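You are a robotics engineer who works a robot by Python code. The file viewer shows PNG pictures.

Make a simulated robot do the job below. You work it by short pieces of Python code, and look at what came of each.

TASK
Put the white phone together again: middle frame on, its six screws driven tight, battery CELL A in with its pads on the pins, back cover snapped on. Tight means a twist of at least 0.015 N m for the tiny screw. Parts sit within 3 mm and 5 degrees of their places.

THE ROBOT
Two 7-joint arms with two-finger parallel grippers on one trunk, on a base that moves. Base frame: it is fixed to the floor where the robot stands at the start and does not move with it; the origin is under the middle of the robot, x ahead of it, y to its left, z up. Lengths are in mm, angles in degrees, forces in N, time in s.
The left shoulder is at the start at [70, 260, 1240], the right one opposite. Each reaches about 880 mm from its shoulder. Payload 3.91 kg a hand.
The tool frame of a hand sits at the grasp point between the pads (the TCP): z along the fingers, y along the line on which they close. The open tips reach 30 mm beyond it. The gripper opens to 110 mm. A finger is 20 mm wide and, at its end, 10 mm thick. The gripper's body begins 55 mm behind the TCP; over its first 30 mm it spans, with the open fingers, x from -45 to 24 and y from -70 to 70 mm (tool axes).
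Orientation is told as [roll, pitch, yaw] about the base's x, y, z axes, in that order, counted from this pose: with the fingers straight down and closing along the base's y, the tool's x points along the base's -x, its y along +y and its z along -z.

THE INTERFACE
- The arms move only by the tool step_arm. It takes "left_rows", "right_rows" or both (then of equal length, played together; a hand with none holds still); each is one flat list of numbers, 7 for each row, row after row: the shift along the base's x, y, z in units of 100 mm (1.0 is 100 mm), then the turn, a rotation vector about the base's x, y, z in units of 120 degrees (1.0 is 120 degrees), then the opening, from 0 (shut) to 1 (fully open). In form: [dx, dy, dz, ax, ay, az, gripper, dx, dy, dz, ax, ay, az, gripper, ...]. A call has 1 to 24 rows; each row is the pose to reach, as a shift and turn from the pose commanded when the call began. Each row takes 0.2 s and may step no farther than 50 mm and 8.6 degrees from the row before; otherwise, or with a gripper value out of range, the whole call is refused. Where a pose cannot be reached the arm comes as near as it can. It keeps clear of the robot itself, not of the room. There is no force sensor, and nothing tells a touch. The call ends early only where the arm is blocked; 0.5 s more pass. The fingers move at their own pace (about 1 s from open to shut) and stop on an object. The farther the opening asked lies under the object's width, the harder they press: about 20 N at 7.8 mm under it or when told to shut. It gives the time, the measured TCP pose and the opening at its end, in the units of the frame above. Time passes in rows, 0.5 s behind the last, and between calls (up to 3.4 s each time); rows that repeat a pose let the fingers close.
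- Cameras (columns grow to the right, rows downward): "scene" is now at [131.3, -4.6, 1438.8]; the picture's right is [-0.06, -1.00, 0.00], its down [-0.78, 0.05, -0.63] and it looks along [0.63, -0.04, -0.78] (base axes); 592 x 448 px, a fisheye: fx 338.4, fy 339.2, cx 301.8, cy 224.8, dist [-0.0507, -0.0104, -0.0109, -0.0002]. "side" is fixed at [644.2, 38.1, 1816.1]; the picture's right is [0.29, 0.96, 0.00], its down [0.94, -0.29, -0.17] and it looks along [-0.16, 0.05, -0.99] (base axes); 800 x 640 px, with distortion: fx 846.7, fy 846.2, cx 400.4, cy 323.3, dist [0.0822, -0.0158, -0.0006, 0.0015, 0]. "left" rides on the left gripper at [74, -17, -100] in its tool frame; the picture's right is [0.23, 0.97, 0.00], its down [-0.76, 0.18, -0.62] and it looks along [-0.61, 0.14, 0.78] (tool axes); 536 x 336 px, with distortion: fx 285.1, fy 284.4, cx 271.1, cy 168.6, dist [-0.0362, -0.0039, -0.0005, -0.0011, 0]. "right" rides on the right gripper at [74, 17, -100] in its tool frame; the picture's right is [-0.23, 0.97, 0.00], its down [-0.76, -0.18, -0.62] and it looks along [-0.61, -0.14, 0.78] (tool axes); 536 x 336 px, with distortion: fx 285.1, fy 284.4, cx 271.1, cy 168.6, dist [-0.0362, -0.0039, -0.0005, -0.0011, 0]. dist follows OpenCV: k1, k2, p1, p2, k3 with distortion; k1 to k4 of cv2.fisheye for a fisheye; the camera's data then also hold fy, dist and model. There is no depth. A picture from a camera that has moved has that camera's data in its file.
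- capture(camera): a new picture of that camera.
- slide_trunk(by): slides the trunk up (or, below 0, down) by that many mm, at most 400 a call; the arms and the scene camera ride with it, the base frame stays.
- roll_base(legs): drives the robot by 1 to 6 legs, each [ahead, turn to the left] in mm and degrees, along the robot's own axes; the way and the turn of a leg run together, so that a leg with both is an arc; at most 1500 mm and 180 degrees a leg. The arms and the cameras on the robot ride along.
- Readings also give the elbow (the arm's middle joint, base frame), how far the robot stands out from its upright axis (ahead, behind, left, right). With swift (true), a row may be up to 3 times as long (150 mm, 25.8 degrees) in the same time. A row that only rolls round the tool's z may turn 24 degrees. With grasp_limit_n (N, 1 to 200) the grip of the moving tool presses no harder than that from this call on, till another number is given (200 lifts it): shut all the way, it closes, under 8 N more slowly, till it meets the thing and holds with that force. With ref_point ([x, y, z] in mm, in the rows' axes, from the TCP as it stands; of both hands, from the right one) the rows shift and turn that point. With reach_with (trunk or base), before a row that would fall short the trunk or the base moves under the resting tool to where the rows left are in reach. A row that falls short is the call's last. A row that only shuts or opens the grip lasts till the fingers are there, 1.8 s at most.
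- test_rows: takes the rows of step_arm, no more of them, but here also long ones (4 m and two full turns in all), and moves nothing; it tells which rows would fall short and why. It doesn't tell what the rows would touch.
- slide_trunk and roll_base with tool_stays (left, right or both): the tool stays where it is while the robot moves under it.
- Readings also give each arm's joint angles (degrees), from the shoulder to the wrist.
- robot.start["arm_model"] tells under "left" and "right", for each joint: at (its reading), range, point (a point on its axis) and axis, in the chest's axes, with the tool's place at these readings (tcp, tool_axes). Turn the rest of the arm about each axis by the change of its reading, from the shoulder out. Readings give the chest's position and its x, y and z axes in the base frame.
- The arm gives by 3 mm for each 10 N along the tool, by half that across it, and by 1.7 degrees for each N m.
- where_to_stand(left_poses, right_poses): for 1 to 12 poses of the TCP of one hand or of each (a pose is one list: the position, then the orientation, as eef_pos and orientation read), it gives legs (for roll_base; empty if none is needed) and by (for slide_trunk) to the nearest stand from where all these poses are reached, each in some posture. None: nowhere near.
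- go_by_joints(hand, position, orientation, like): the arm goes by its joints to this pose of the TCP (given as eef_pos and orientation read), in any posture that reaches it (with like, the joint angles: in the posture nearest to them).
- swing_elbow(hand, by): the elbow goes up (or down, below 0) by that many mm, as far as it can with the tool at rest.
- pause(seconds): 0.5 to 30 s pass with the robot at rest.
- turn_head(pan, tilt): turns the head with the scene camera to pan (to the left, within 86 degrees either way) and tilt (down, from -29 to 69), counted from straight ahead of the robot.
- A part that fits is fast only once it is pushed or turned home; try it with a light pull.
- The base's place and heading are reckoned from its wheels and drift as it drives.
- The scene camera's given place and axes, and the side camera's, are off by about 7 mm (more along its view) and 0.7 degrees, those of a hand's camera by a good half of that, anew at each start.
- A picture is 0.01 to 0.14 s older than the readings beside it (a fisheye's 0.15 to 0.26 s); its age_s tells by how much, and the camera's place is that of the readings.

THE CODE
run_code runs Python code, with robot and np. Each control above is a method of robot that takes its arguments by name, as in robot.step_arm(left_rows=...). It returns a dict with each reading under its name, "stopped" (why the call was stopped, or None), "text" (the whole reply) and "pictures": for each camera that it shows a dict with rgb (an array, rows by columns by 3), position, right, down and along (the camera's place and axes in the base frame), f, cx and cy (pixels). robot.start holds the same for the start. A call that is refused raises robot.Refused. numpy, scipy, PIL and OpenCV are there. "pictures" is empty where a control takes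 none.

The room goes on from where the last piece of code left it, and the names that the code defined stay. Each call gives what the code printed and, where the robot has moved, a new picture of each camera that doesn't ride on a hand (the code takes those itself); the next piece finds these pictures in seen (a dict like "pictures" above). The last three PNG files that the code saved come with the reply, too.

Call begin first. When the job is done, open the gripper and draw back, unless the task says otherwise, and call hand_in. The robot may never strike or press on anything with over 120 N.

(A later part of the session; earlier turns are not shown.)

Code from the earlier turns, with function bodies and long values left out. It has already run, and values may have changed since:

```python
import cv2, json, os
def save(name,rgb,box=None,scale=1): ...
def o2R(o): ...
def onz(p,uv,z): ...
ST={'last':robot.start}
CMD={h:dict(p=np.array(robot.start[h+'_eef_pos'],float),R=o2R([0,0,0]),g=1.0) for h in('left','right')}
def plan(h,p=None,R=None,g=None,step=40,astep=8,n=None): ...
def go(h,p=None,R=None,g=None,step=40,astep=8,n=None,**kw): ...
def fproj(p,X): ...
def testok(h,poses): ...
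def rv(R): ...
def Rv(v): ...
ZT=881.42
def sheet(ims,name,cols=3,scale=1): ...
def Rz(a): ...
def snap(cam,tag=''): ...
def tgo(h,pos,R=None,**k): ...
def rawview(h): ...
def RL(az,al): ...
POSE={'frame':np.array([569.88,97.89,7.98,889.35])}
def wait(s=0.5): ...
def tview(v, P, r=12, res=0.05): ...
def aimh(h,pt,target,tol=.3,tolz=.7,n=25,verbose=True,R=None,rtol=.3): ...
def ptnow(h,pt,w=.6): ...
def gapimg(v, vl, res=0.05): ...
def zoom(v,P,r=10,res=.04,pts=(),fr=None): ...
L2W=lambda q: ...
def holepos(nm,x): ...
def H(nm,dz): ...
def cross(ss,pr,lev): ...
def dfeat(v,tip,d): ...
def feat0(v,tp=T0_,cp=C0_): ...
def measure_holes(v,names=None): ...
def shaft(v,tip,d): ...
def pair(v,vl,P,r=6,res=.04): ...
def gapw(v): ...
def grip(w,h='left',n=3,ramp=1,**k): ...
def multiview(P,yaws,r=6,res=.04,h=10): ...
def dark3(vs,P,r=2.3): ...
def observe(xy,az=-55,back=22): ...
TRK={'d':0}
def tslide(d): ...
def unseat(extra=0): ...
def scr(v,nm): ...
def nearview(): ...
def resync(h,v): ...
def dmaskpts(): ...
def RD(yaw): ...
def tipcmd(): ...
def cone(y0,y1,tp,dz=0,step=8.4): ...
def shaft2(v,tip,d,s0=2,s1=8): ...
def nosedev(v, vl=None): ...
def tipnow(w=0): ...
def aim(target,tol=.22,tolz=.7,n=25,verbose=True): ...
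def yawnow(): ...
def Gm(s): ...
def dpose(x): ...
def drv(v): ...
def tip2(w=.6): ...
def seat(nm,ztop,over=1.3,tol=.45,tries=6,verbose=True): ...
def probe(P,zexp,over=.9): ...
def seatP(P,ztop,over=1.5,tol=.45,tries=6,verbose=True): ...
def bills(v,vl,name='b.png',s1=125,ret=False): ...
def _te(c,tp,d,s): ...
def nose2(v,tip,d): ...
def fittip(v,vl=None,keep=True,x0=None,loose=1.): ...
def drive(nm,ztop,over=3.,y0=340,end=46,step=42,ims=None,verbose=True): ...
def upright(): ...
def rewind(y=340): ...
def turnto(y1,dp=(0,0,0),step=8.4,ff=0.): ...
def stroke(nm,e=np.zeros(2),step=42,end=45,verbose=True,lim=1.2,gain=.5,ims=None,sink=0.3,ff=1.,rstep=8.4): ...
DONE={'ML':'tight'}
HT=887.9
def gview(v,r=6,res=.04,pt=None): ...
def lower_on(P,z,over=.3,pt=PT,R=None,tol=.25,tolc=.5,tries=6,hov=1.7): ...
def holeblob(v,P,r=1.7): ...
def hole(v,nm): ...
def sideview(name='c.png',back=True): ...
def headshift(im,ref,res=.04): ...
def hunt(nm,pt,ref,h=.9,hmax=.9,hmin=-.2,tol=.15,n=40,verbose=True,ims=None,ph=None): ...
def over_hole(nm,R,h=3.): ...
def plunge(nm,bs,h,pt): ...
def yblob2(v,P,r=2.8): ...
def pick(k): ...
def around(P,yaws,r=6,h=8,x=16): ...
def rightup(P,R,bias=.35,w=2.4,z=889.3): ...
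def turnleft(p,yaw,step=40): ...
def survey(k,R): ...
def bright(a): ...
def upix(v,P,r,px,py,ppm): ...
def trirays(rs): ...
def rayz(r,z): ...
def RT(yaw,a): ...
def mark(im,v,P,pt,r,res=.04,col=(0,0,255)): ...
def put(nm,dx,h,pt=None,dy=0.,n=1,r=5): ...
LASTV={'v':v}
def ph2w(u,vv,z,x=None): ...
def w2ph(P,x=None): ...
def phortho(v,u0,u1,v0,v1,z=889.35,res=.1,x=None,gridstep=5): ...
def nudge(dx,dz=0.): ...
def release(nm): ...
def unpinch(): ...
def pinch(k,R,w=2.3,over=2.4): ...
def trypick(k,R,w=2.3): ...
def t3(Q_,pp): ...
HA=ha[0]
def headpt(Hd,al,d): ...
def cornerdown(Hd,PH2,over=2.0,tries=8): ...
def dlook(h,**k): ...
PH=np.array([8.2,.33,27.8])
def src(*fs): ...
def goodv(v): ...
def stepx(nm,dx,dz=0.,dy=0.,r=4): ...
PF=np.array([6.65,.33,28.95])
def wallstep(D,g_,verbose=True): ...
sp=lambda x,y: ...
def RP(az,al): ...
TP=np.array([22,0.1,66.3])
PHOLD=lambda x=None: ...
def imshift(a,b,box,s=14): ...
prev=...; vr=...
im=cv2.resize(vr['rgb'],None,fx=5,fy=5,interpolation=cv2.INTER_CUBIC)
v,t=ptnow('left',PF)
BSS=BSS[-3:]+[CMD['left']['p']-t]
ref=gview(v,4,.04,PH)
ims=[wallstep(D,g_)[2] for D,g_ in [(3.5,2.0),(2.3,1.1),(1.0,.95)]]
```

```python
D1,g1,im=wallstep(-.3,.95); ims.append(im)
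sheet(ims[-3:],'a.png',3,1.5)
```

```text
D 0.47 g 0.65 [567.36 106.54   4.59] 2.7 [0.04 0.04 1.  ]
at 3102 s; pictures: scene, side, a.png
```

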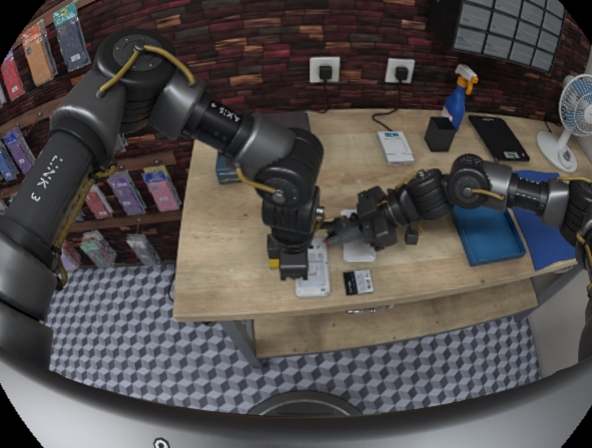

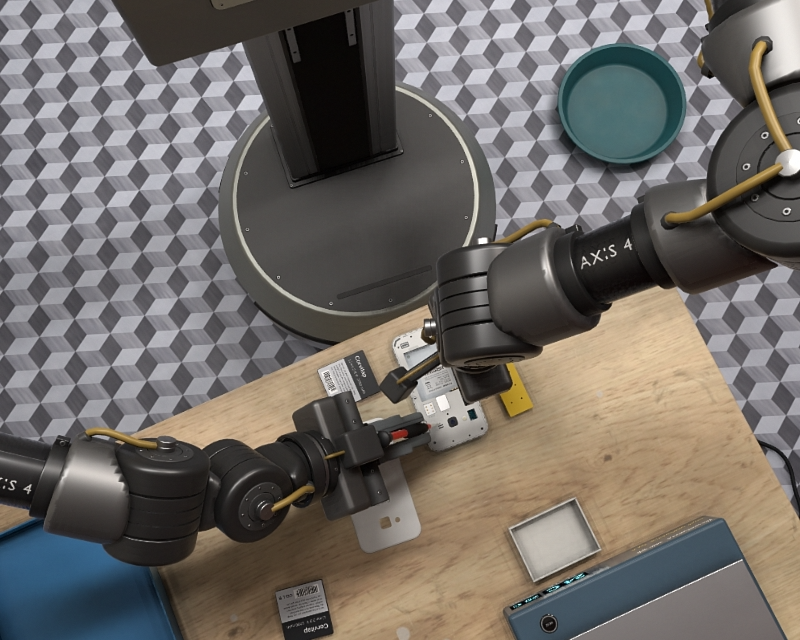

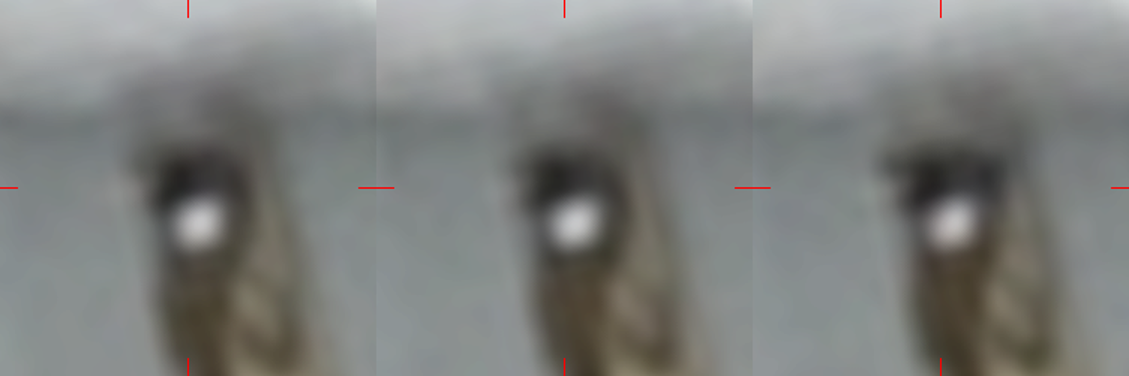

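```python
def wrel(dD,dz=0.):
    R=CMD['left']['R'];d=R[:,0]*[1,1,0];d/=np.linalg.norm(d)
    go('left',CMD['left']['p']+d*dD+[0,0,dz],step=3); v,t=ptnow('left',PF); LASTV['v']=v;POSE['frame']=v['obj']['frame'].copy()
    q=w2ph(t);D1,g1=27.6-q[1],q[2]-889.35
    print('D',round(D1,2),'g',round(g1,2),v['obj']['frame'][:3],ST['last']['left_width'],headshift(gview(v,4,.04,PH),ref))
    return D1,g1,bright(gview(v,5,.04,PH))
D1,g1,im=wrel(-1.15,.1); ims.append(im)
sheet(ims[-3:],'a.png',3,1.5)
```

```text
D 0.14 g 0.73 [567.32 106.8    4.46] 2.7 [0.04 0.12 0.99]
at 3103 s; pictures: scene, side, a.png
```

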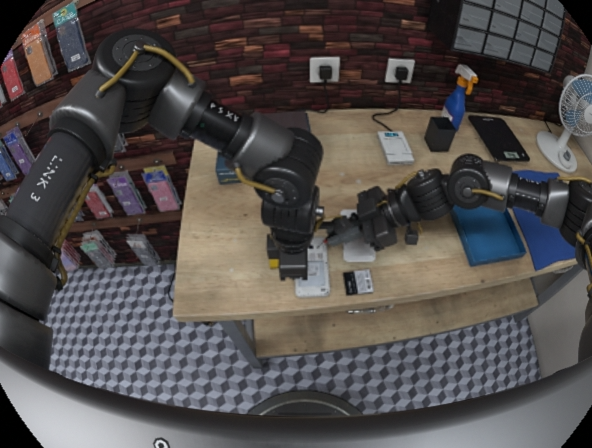

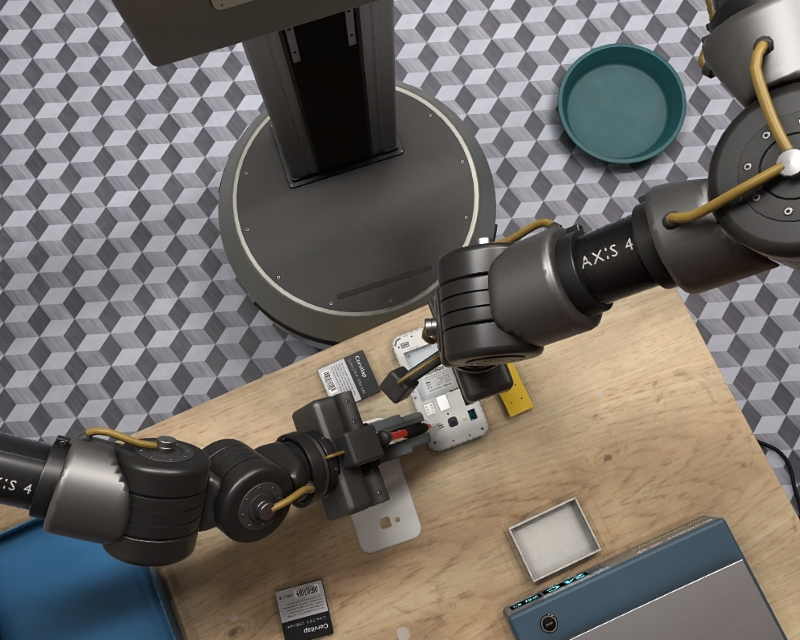

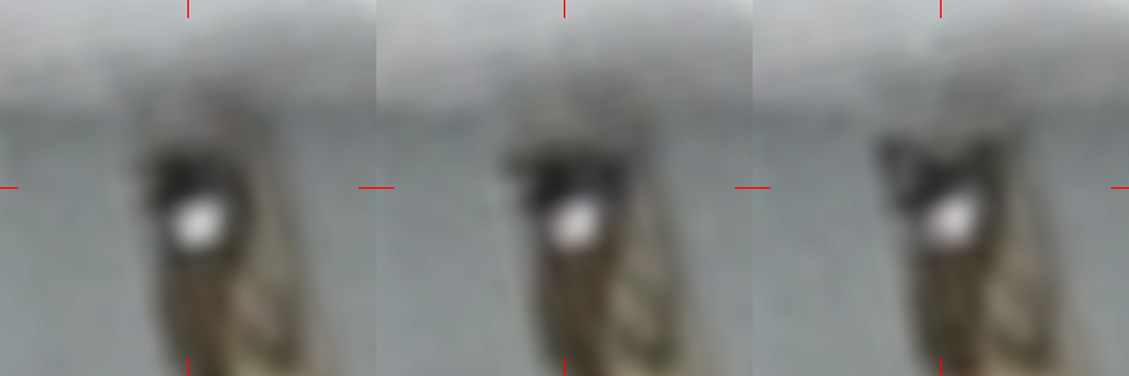

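```python
D1,g1,im=wrel(-1.1,.0); ims.append(im); wait(2); v,t=ptnow('left',PF); print(27.6-w2ph(t,v['obj']['frame'])[1],v['obj']['frame'],headshift(gview(v,4,.04,PH),ref))
sheet(ims[-3:],'a.png',3,1.5)
```

```text
D -1.5 g 0.83 [567.29 107.01   4.36] 2.5 [0.36 0.72 0.74]
-1.4300600584516374 [567.27 107.08   4.36 889.35] [0.36 0.72 0.74]
at 3107 s; pictures: scene, side, a.png
```

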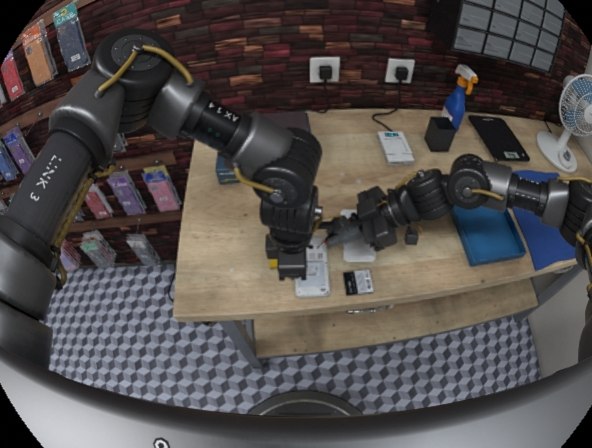

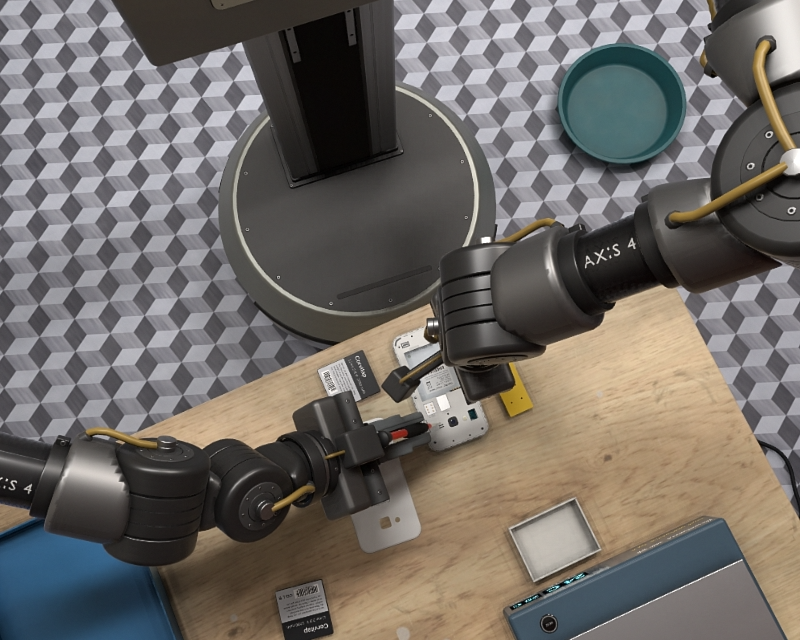

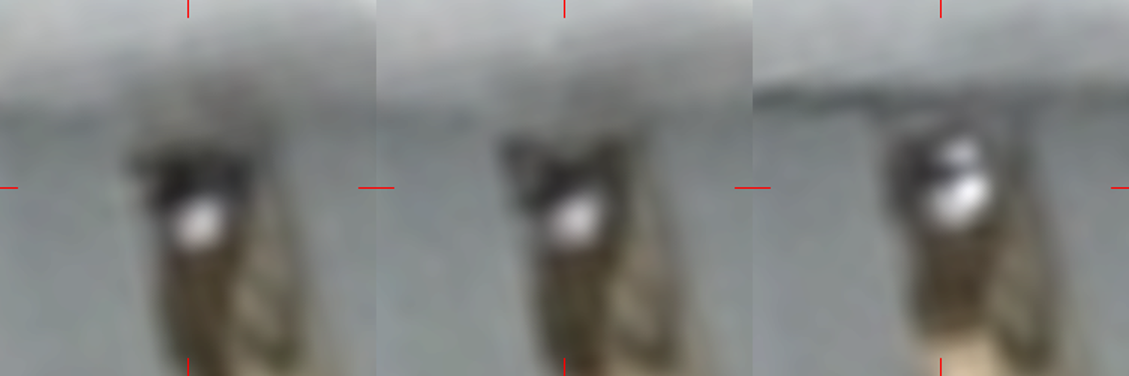

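```python
D1,g1,im=wrel(2.5,.6); D1,g1,im2=wrel(3,3.0)
v=LASTV['v']; vr=rawview('right')
im=cv2.resize(vr['rgb'][55:95,340:380],None,fx=10,fy=10,interpolation=cv2.INTER_CUBIC)
sheet([cv2.resize(bright(gview(v,4,.04,PH)),(400,400)),bright(im)],'a.png',2,1.5)
```

```text
D 0.12 g 2.11 [567.31 107.05   4.42] 2.5 [0.36 0.72 0.74]
D 3.87 g 5.06 [567.26 107.14   4.41] 2.5 [0.36 0.68 0.74]
at 3109 s; pictures: scene, side, a.png
```

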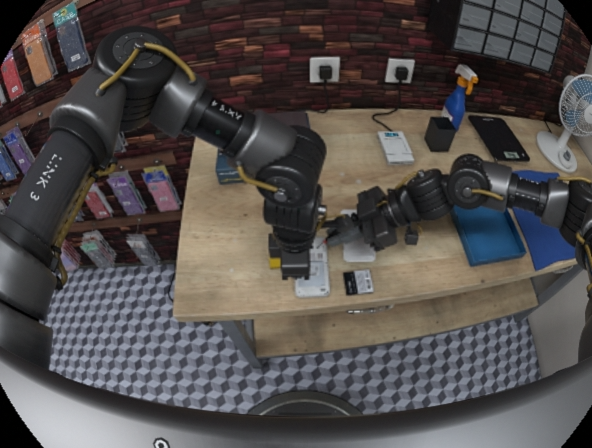

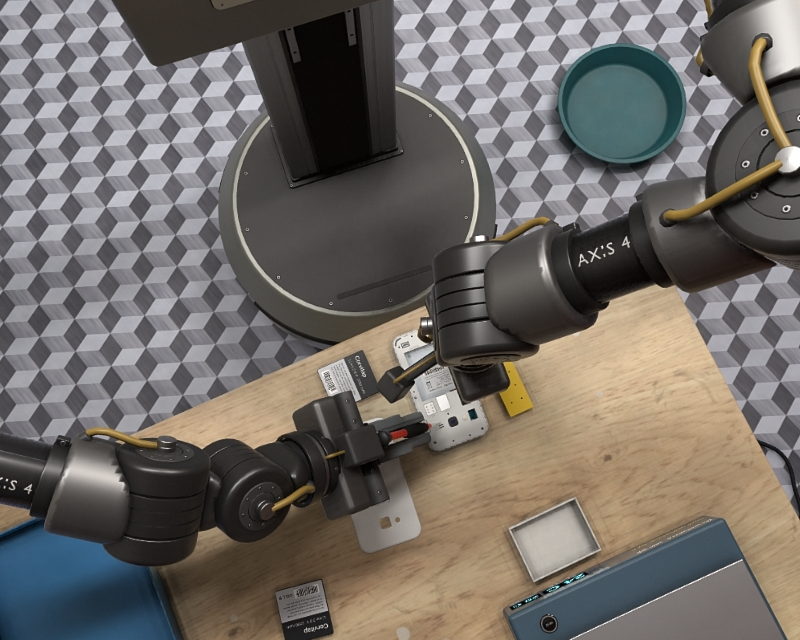

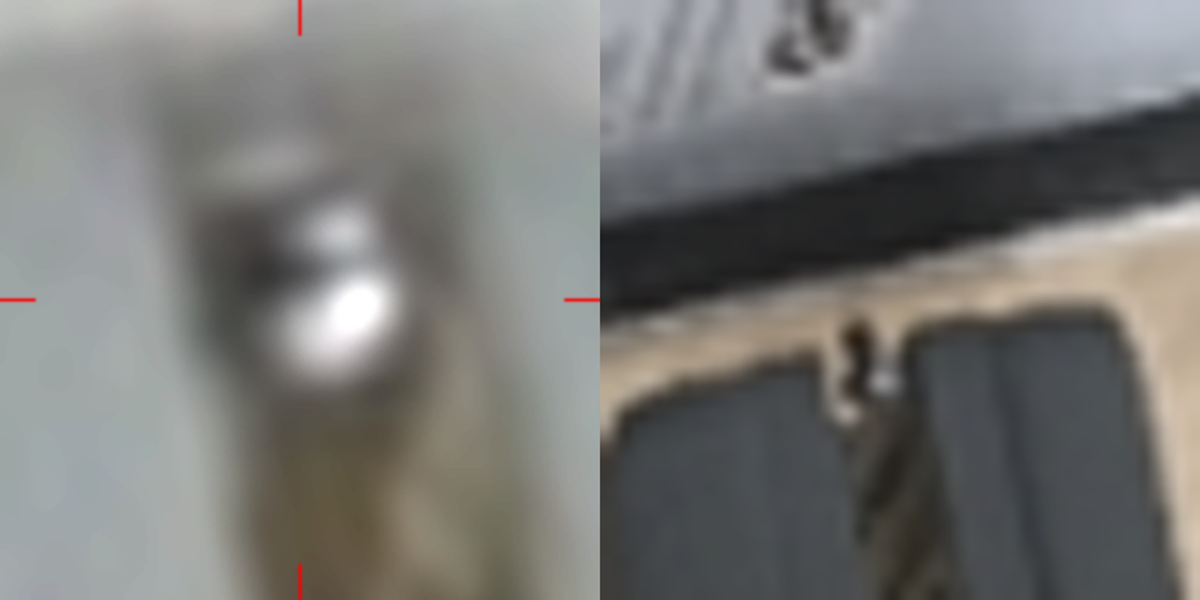

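```python
PS=np.array([8.9,.3,30.3]); PH=np.array([8.7,.33,27.8]); POSE['frame']=v['obj']['frame'].copy()
assert tgo('left',hole(v,'BL')+[0,0,5]+(CMD['left']['p']-(v['p']+v['R']@PS)),step=10)
v,t=aimh('left',PS,lambda v:hole(v,'BL')+[0,0,3],tol=.6,tolz=.7,n=8,R=o2R([0,0,90+POSE['frame'][2]]),rtol=.4)
ref=gview(v,4,.04,PH); ims=[]
v,t,log,bs=hunt('BL',PS,ref,h=.9,hmax=.6,hmin=-.3,tol=.3,n=14,ims=ims); LASTV['v']=v
sheet([bright(a) for a in [ref]+ims[-7:]],'a.png',4,1.5); print(v['obj']['frame'],ST['last']['left_width'])
```

```text
aim left 3 [507.55 128.94 891.19] err [-0.31 -0.5   0.35] [-0.09 -0.07 -0.08]
[[-0.48 -0.36  2.68  0.    0.    1.  ]
 [-0.37  0.79  0.99  0.    0.    1.  ]
 [-0.12 -0.19  2.08  0.    0.    1.  ]
 [-0.09  0.68  1.85  0.    0.    1.  ]
 [-0.41 -0.11  0.22 -0.08  1.24  0.66]]
[567.17 106.7    4.91 889.35] 2.5
at 3120 s; pictures: scene, side, a.png
```

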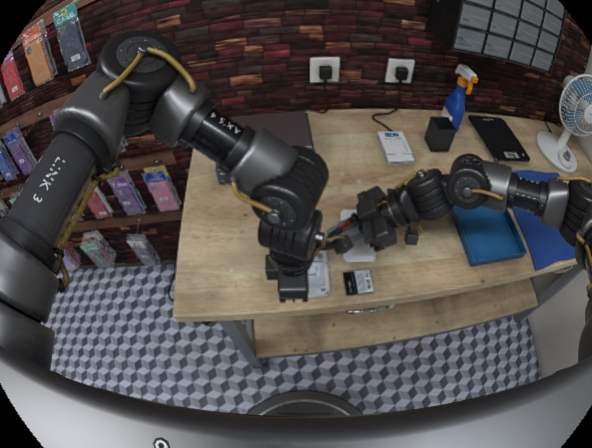

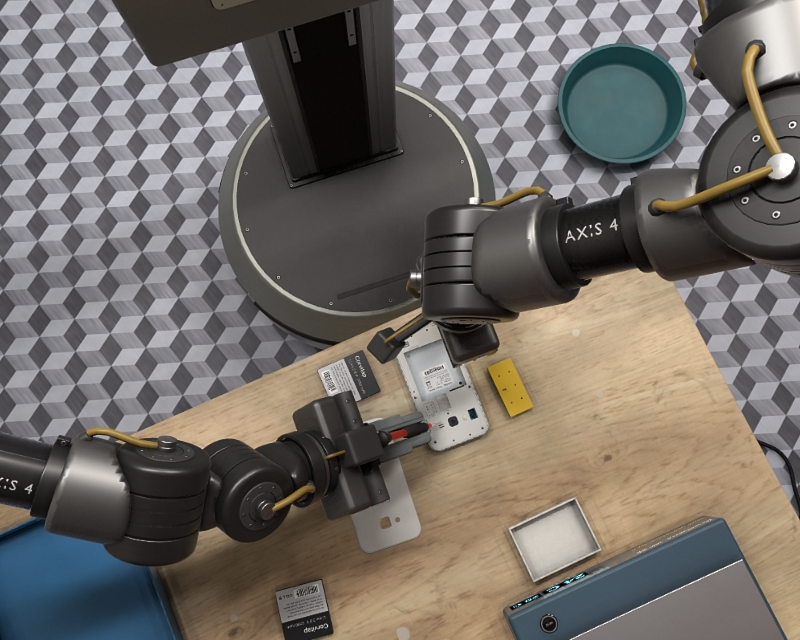

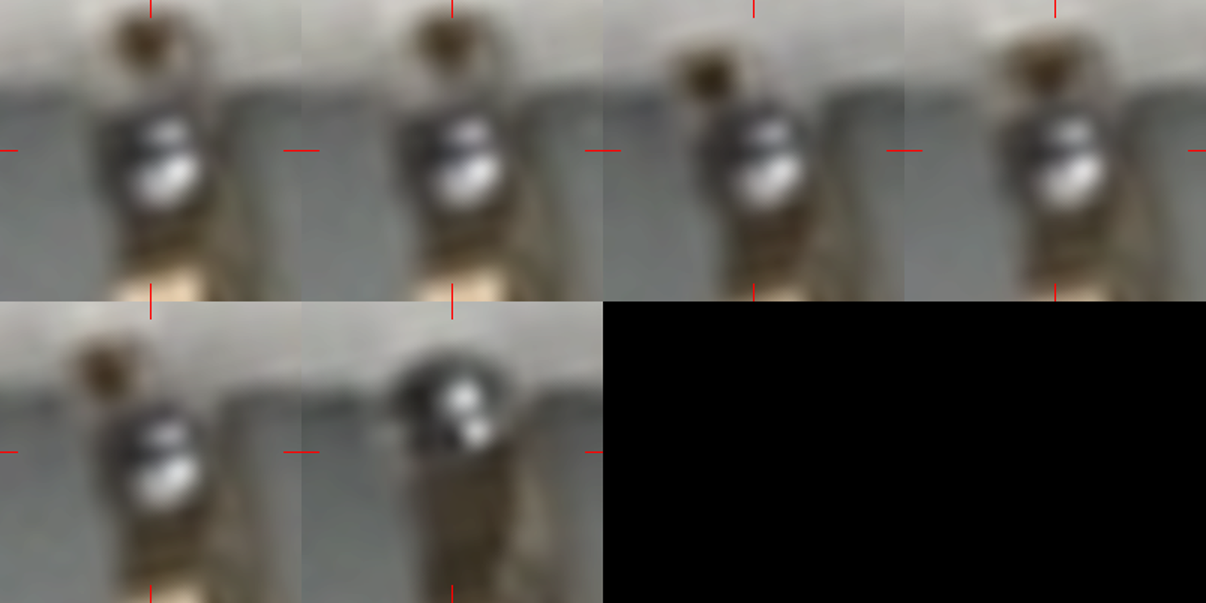

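```python
print(grip(7,'left',n=4)); v,t=ptnow('left',PS); ims=[bright(gview(v,5,.04,PH))]
go('left',CMD['left']['p']+[0,0,4],step=2); go('left',CMD['left']['p']+[0,0,8]-CMD['left']['R'][:,0]*6); v,t=ptnow('left',PS); POSE['frame']=v['obj']['frame'].copy(); print(POSE['frame'])
ims+=[bright(zoom(v,holepos(k,POSE['frame'])+[0,0,.5],5,.04,[holepos(k,POSE['frame'])+[0,0,1.2]])[0]) for k in ('BL','TL','ML')]
vr=rawview('right'); ims.append(cv2.resize(vr['rgb'][40:80,390:430],(251,251),interpolation=cv2.INTER_CUBIC))
sheet(ims,'a.png',5,1.2)
```

```text
7.1
[567.14 106.96   4.83 889.35]
at 3124 s; pictures: scene, side, a.png
```

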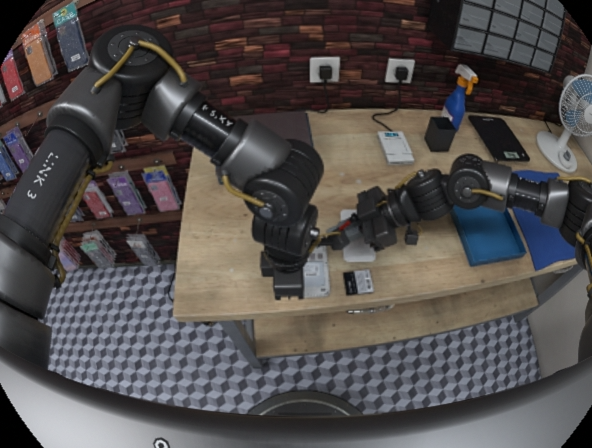

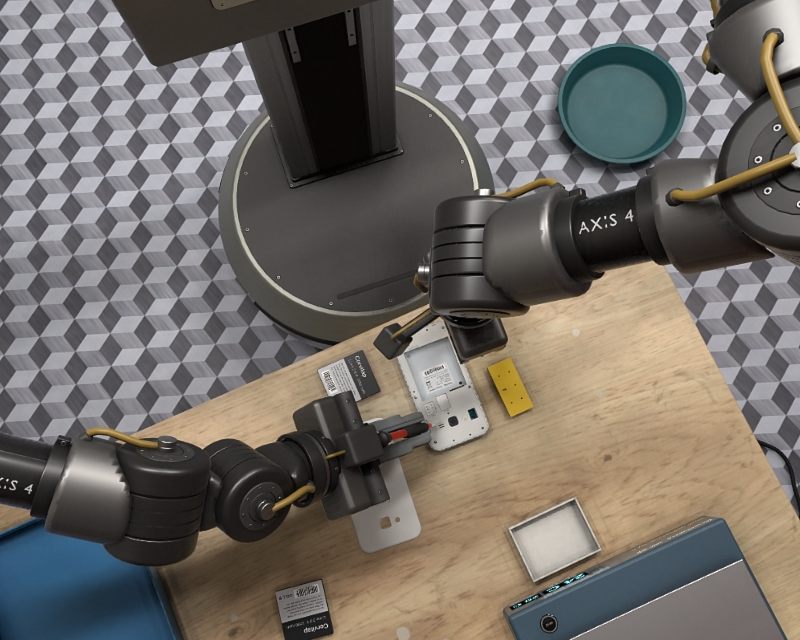

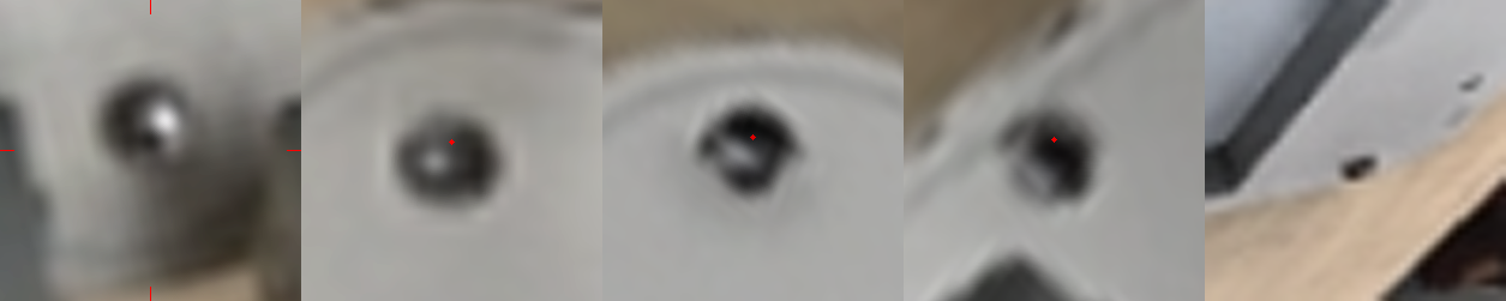

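```python
vs_=[rawview('right') for i in range(4)]; a=np.mean([q['rgb'] for q in vs_],0).astype(np.uint8)
save('a.png',np.rot90(a[10:110,200:480],2),None,5)
```

```text
at 3124 s; pictures: a.png
```

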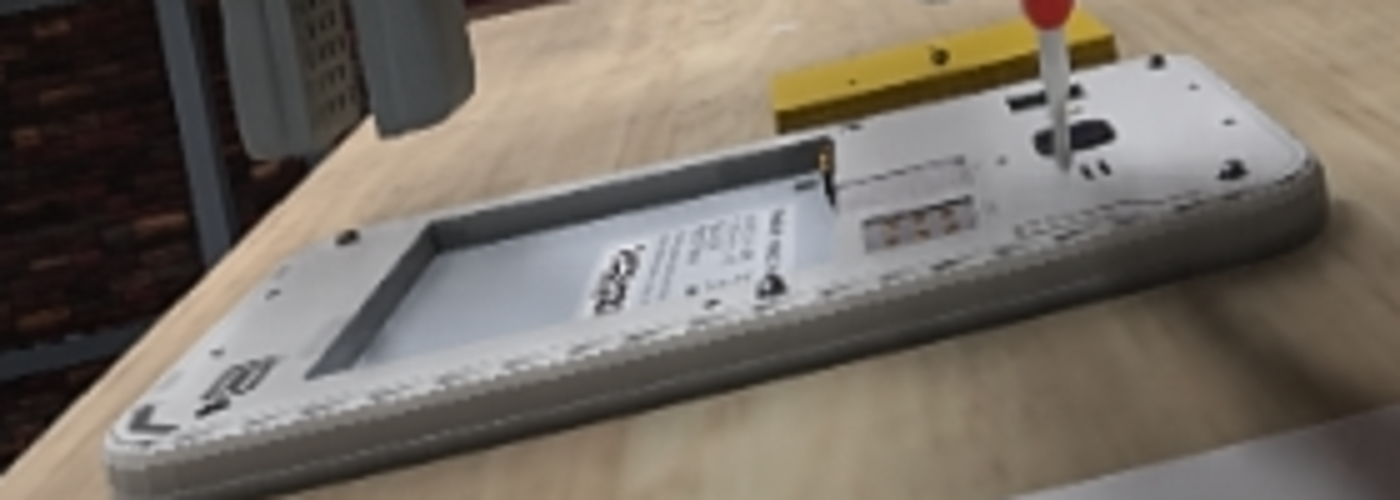

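```python
DONE['BL']='placed'
sc=seen['scene']
for uv in [(218,183),(246,181),(216,160),(178,315),(196,115)]: print(uv,onz(sc,np.array(uv,float),ZT))
go('left',CMD['left']['p']+[0,0,25])
XC2=np.array([-9.7,.35,28.95]); print(HA)
for az in (-85,-80):
  for al in (24,26):
    R=RL(az,al); P=HA+[0,0,15]-R@XC2
    print(az,al,P,testok('left',plan('left',P,R))[:300])
print(ST['last']['left_joints'] if 'left_joints' in ST['last'] else [k for k in ST['last']])
```

```text
(218, 183) [792.34 334.16 881.42]
(246, 181) [799.59 262.52 881.42]
(216, 160) [875.84 356.93 881.42]
(178, 315) [441.89 360.67 881.42]
(196, 115) [1089.07  473.03  881.42]
[591.37 175.02 889.04]
-85 24 [589.76 197.46 924.68] every row is in reach
-85 26 [589.82 196.73 925.45] every row is in reach
-80 24 [587.81 197.24 924.68] every row is in reach
-80 26 [587.93 196.51 925.45] every row is in reach
['stopped', 'text', 'time', 'left_eef_pos', 'left_orientation', 'left_width', 'left_joint angles', 'left_elbow', 'right_eef_pos', 'right_orientation', 'right_width', 'right_joint angles', 'right_elbow', "left joints allow a turn about the tool's z of", 'trunk travel left (down, up)', 'robot x, y, heading', 'stands out', 'chest position', 'chest axes', 'head pan, tilt', 'pictures']
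at 3124 s; pictures: scene, side
```

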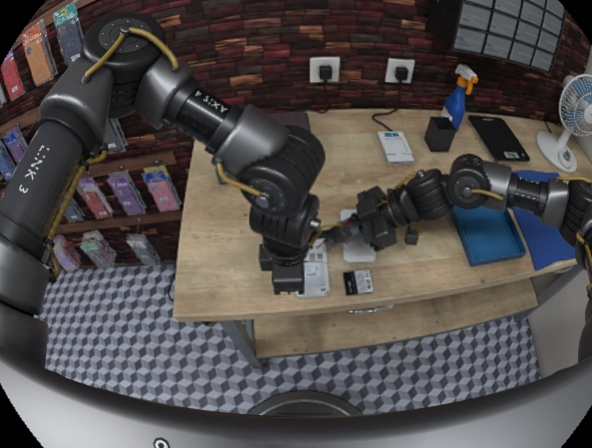

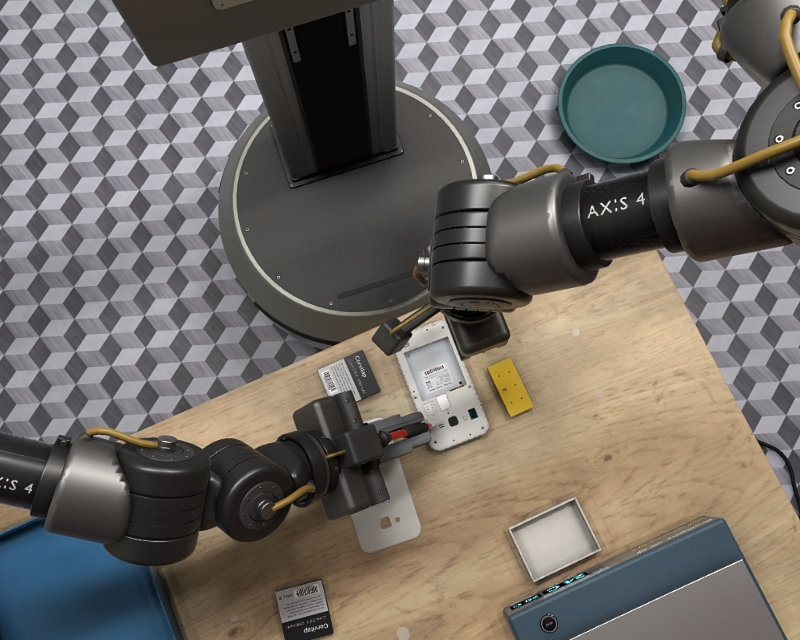

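```python
RM=o2R([0,0,95]); assert tgo('left',HA+[0,0,10]-RM@[18,0,29],RM,step=25)
wait(.6); va=dlook('left'); resync('left',va)
RA2=RL(-85,24); XC2=np.array([-9.7,.35,28.95]); DS=Rz(-85)[:,0]
assert tgo('left',HA+[0,0,12]-DS*14-RA2@XC2,RA2,step=20,astep=6)
wait(.7); vb=dlook('left'); print(vb['p'],CMD['left']['p'],rv(RA2@vb['R'].T),vb['cnt']); resync('left',vb)
sheet([bright(zoom(q,HA+DS*1.2,4,.02,[HA,HA+DS*3.3-[0,0,.4]])[0]) for q in (va,vb)],'a.png',2,1.3); save('b.png',vb['rgb'],None,1.6)
```

```text
[587.89 209.51 920.58] [588.54 211.41 921.68] [ 0.25  0.11 -0.53] [139, 42]
at 3130 s; pictures: scene, side, a.png, b.png
```

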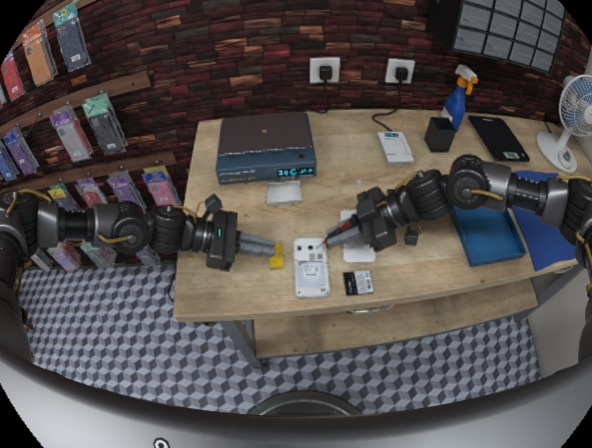

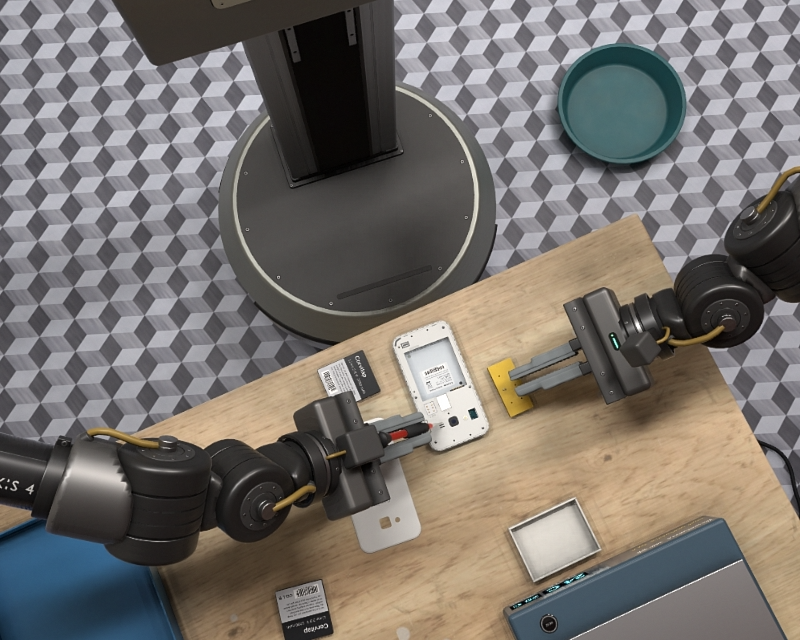

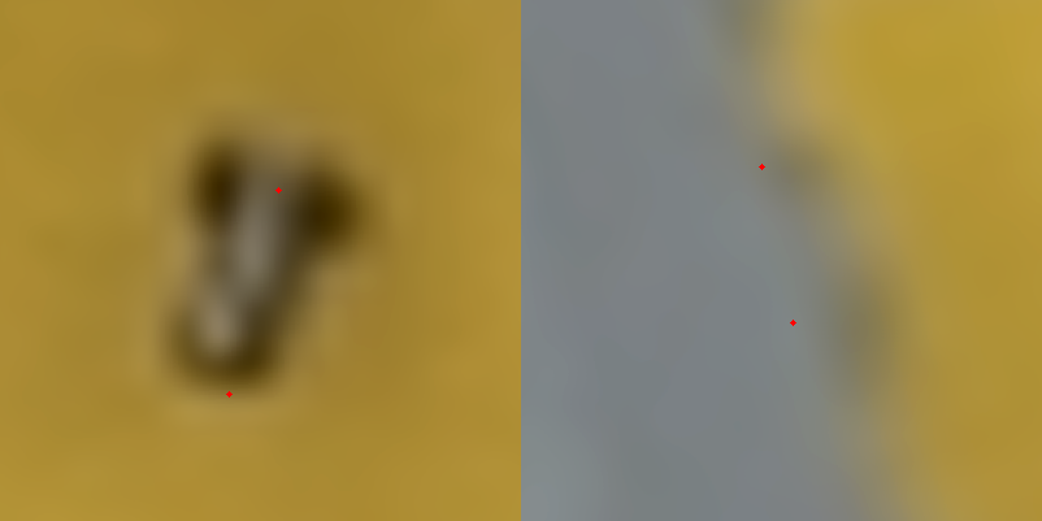

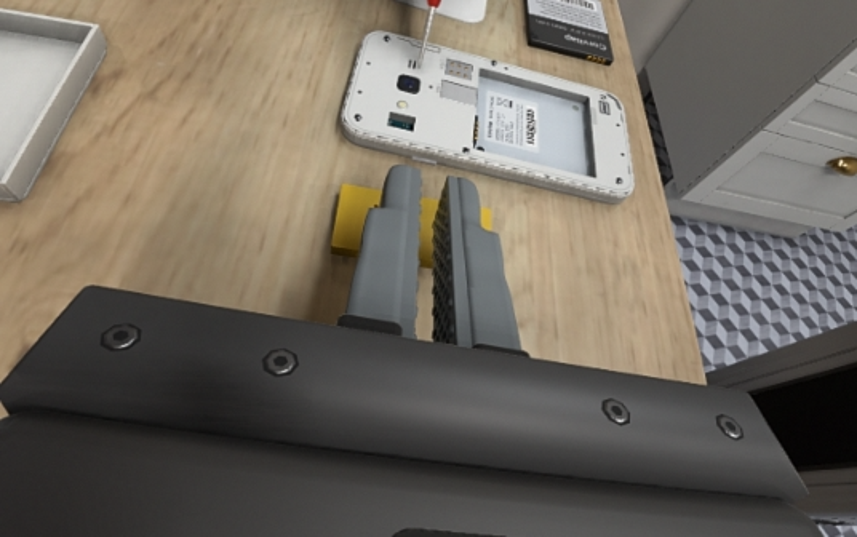

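```python
vs2=[]
for off in (-DS*26+[0,0,5], -DS*12+[0,0,7]+RA2[:,1]*-3.5):
    assert tgo('left',HA+off-RA2@XC2,Rv(rv(RA2@vb['R'].T))@CMD['left']['R'],step=10)
    wait(.7); vb=dlook('left'); print(vb['p'],CMD['left']['p'],rv(RA2@vb['R'].T),vb['cnt']); vs2.append(vb)
sheet([bright(zoom(q,HA+DS*1.2,4,.02,[HA,HA+DS*3.1-[0,0,.4]])[0]) for q in vs2],'a.png',2,1.3)
```

```text
[587.42 222.69 914.69] [587.49 223.36 914.68] [-0.24  0.11 -0.01] [139, 40]
[591.84 207.91 917.12] [592.2  209.72 916.68] [ 0.05 -0.1   0.09] [134, 43]
at 3133 s; pictures: scene, side, a.png
```

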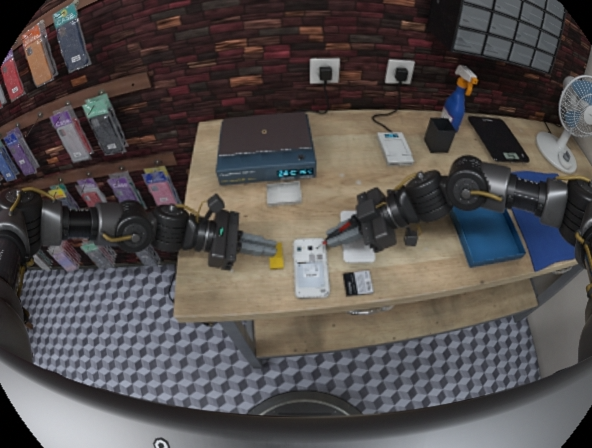

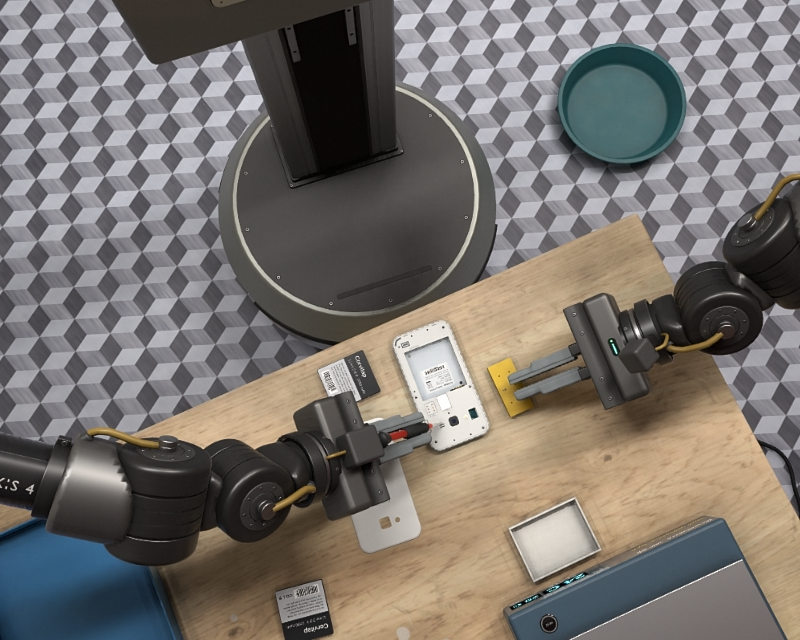

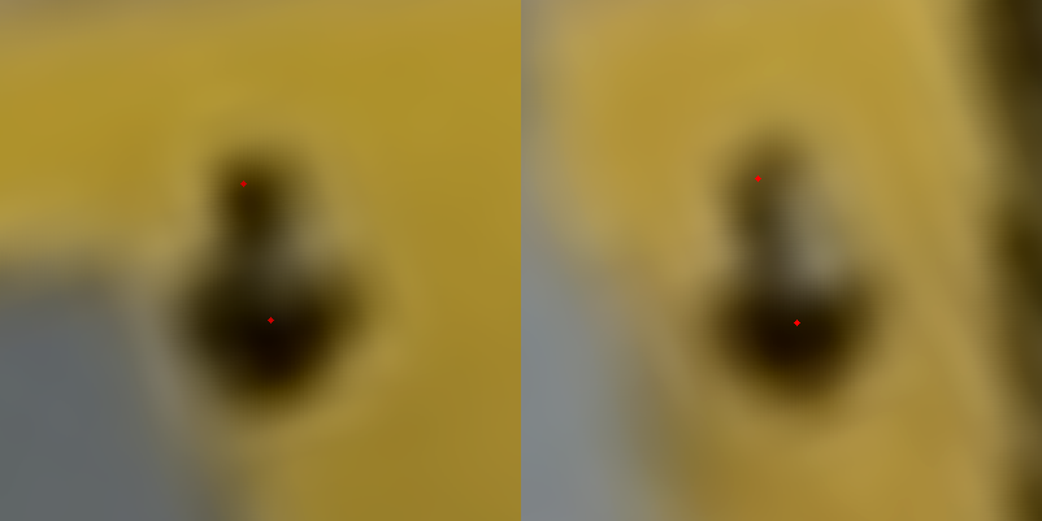

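```python
go('right',CMD['right']['p']+[0,0,5],step=3); go('right',CMD['right']['p']+[0,-10,12])
RA2=RL(-87.5,24); DS=Rz(-87.5)[:,0]
dd=.9; aa=(HA[2]-HT-dd*np.cos(np.radians(66)))/np.sin(np.radians(66)); PH2=XC2+[aa,0,-dd]; print(PH2)
grip(5.8,'left',n=4)
v,t=aimh('left',PH2,HA+[0,0,4.5],tol=.6,tolz=.8,R=RA2,rtol=.3,n=8)
def cornerdown(Hd,PH2,over=1.0,tries=8,told=.3):
    for k in range(tries):
        v,t=aimh('left',PH2,Hd+[0,0,1.6],tol=.25,tolz=.6,n=20,verbose=False)
        tslide(Hd[2]-over-t[2]); v,t=ptnow('left',PH2); q=v['R'].T@(Hd-v['p']); print('head in tool',q,t-Hd)
        if abs(q[1]-PH2[1])<.35 and abs((t-Hd)@DS)<told and t[2]-Hd[2]<.35: break
        tslide(-TRK['d'])
    return v,q
v,q=cornerdown(HA,PH2)
vr=rawview('right'); uv=fproj(vr,HA[None])[0].astype(int); print(uv)
sheet([bright(gview(v,6,.03,PH2)),cv2.resize(np.rot90(vr['rgb'][uv[1]-25:uv[1]+15,uv[0]-20:uv[0]+20],2),(401,401),interpolation=cv2.INTER_CUBIC)],'a.png',2,1.3)
```

```text
[-8.85  0.35 28.05]
aim left 6 [591.34 175.48 893.66] err [ 0.03 -0.46 -0.12] [ 0.1  -0.11 -0.09]
head in tool [-8.36  0.61 28.34] [ 0.24  0.47 -0.33]
head in tool [-8.61  0.41 27.79] [ 0.06 -0.14 -0.33]
[288  90]
at 3166 s; pictures: scene, side, a.png
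```

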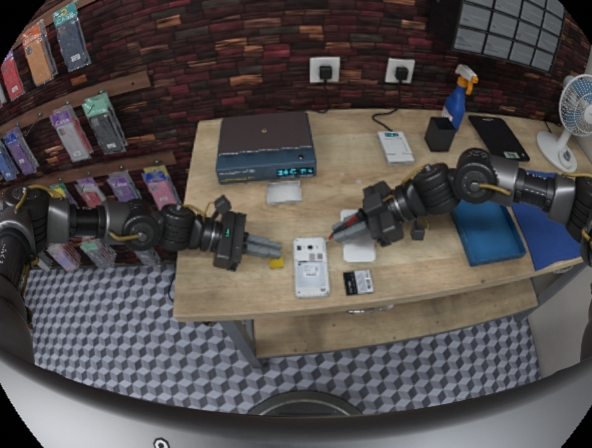

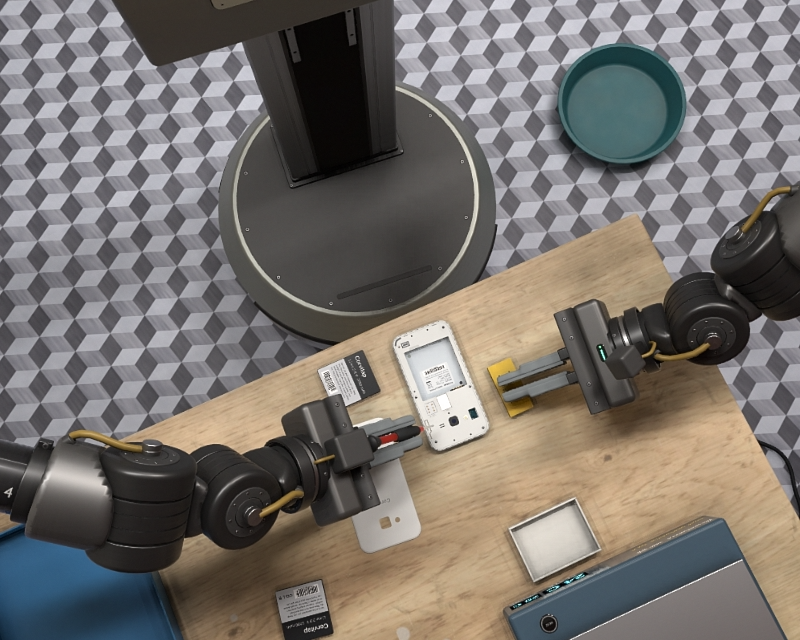

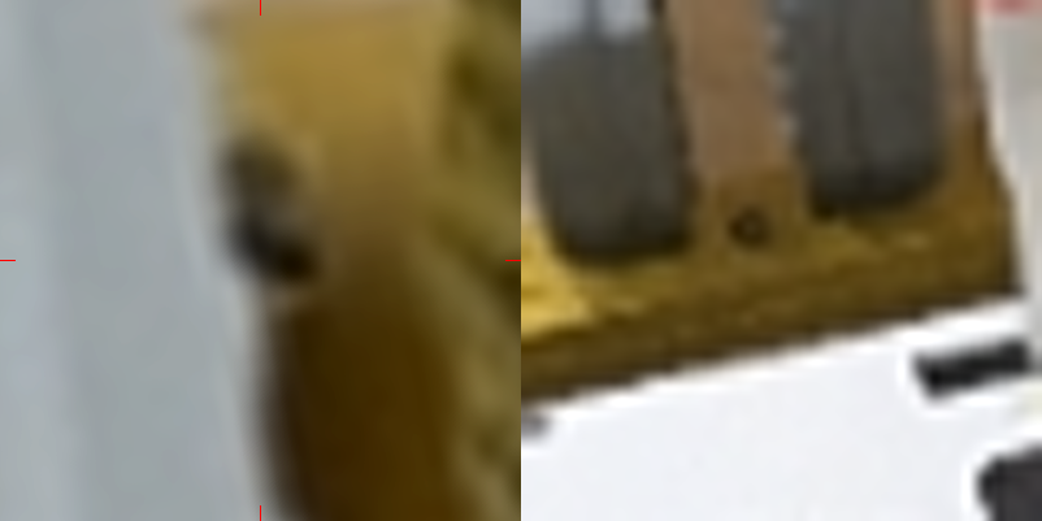

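```python
def rview(P,r=14):
    vr=rawview('right'); uv=fproj(vr,P[None])[0].astype(int)+[-0,0]
    a=np.mean([vr['rgb']]+[snap('right')['rgb'] for i in range(2)],0).astype(np.uint8)
    return bright(cv2.resize(np.rot90(a[uv[1]-r-4:uv[1]+r-4,uv[0]-r-2:uv[0]+r-2],2),(401,401),interpolation=cv2.INTER_CUBIC))
ims=[rview(HA)]
wd=grip(2.3,'left',n=5,grasp_limit_n=3); v,t=ptnow('left',PH2); print(wd,v['R'].T@(HA-v['p']),t-HA); ims.append(rview(HA))
if 2.45<wd<2.9:
  for d in (1.2,1.5):
    tslide(d); v,t=ptnow('left',PH2); print(t-HA,ST['last']['left_width']); ims.append(rview(HA))
sheet(ims,'a.png',4,.9)
```

```text
2.4 [-8.56  1.14 27.87] [ 0.79 -0.01 -0.34]
at 3168 s; pictures: scene, side, a.png
```

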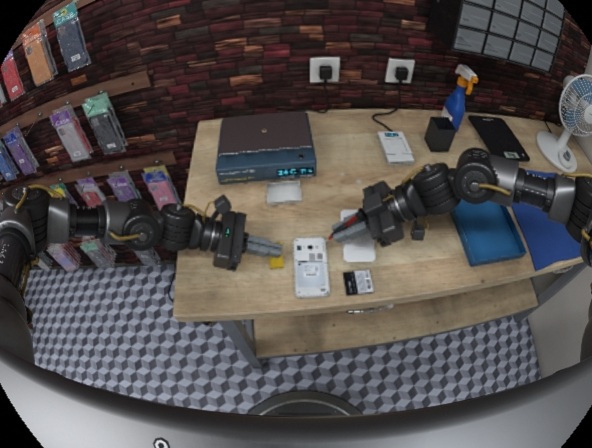

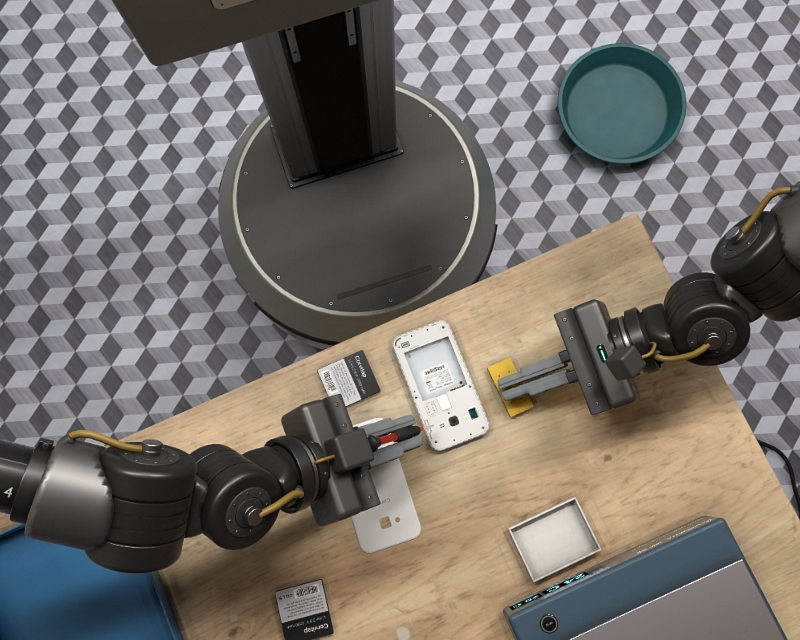

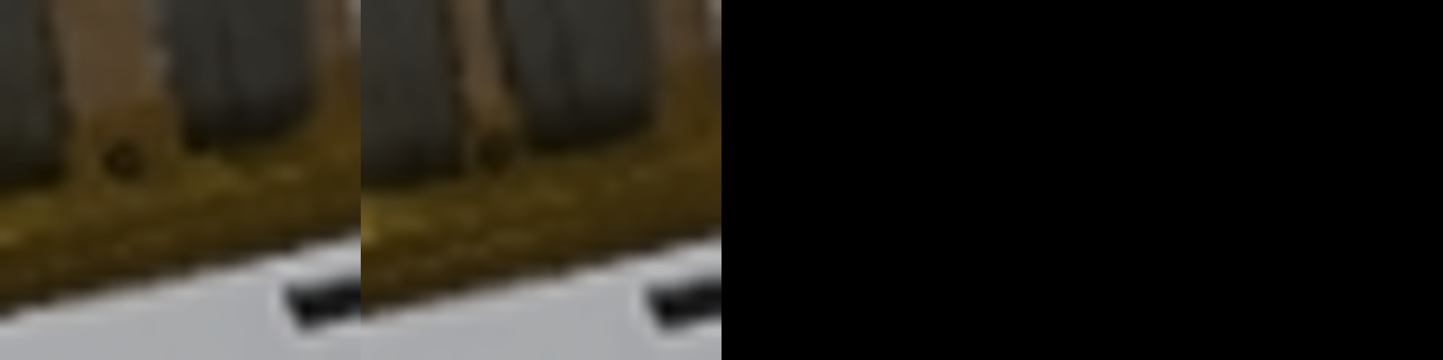

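```python
def rview(P,r=14,vr=None):
    vr=rawview('right'); uv=fproj(vr,P[None])[0].astype(int)
    a=np.mean([vr['rgb']]+[snap('right')['rgb'] for i in range(3)],0)
    a=cv2.resize(np.rot90(a[uv[1]-r-4:uv[1]+r-4,uv[0]-r-2:uv[0]+r-2],2).astype(np.float32),(401,401),interpolation=cv2.INTER_CUBIC)
    return (255*np.clip(a/np.percentile(a,75)*.7,0,1)).astype(np.uint8)
ims=[rview(HA)]
for d in (1.5,1.5):
    go('left',CMD['left']['p']+[0,0,d],step=1); v,t=ptnow('left',PH2); print(t-HA,ST['last']['left_width']); ims.append(rview(HA))
sheet(ims,'a.png',3,1.1)
```

```text
[-0.21 -0.17  0.69] 2.4
[-0.01 -0.11  1.56] 2.4
at 3170 s; pictures: scene, side, a.png
```

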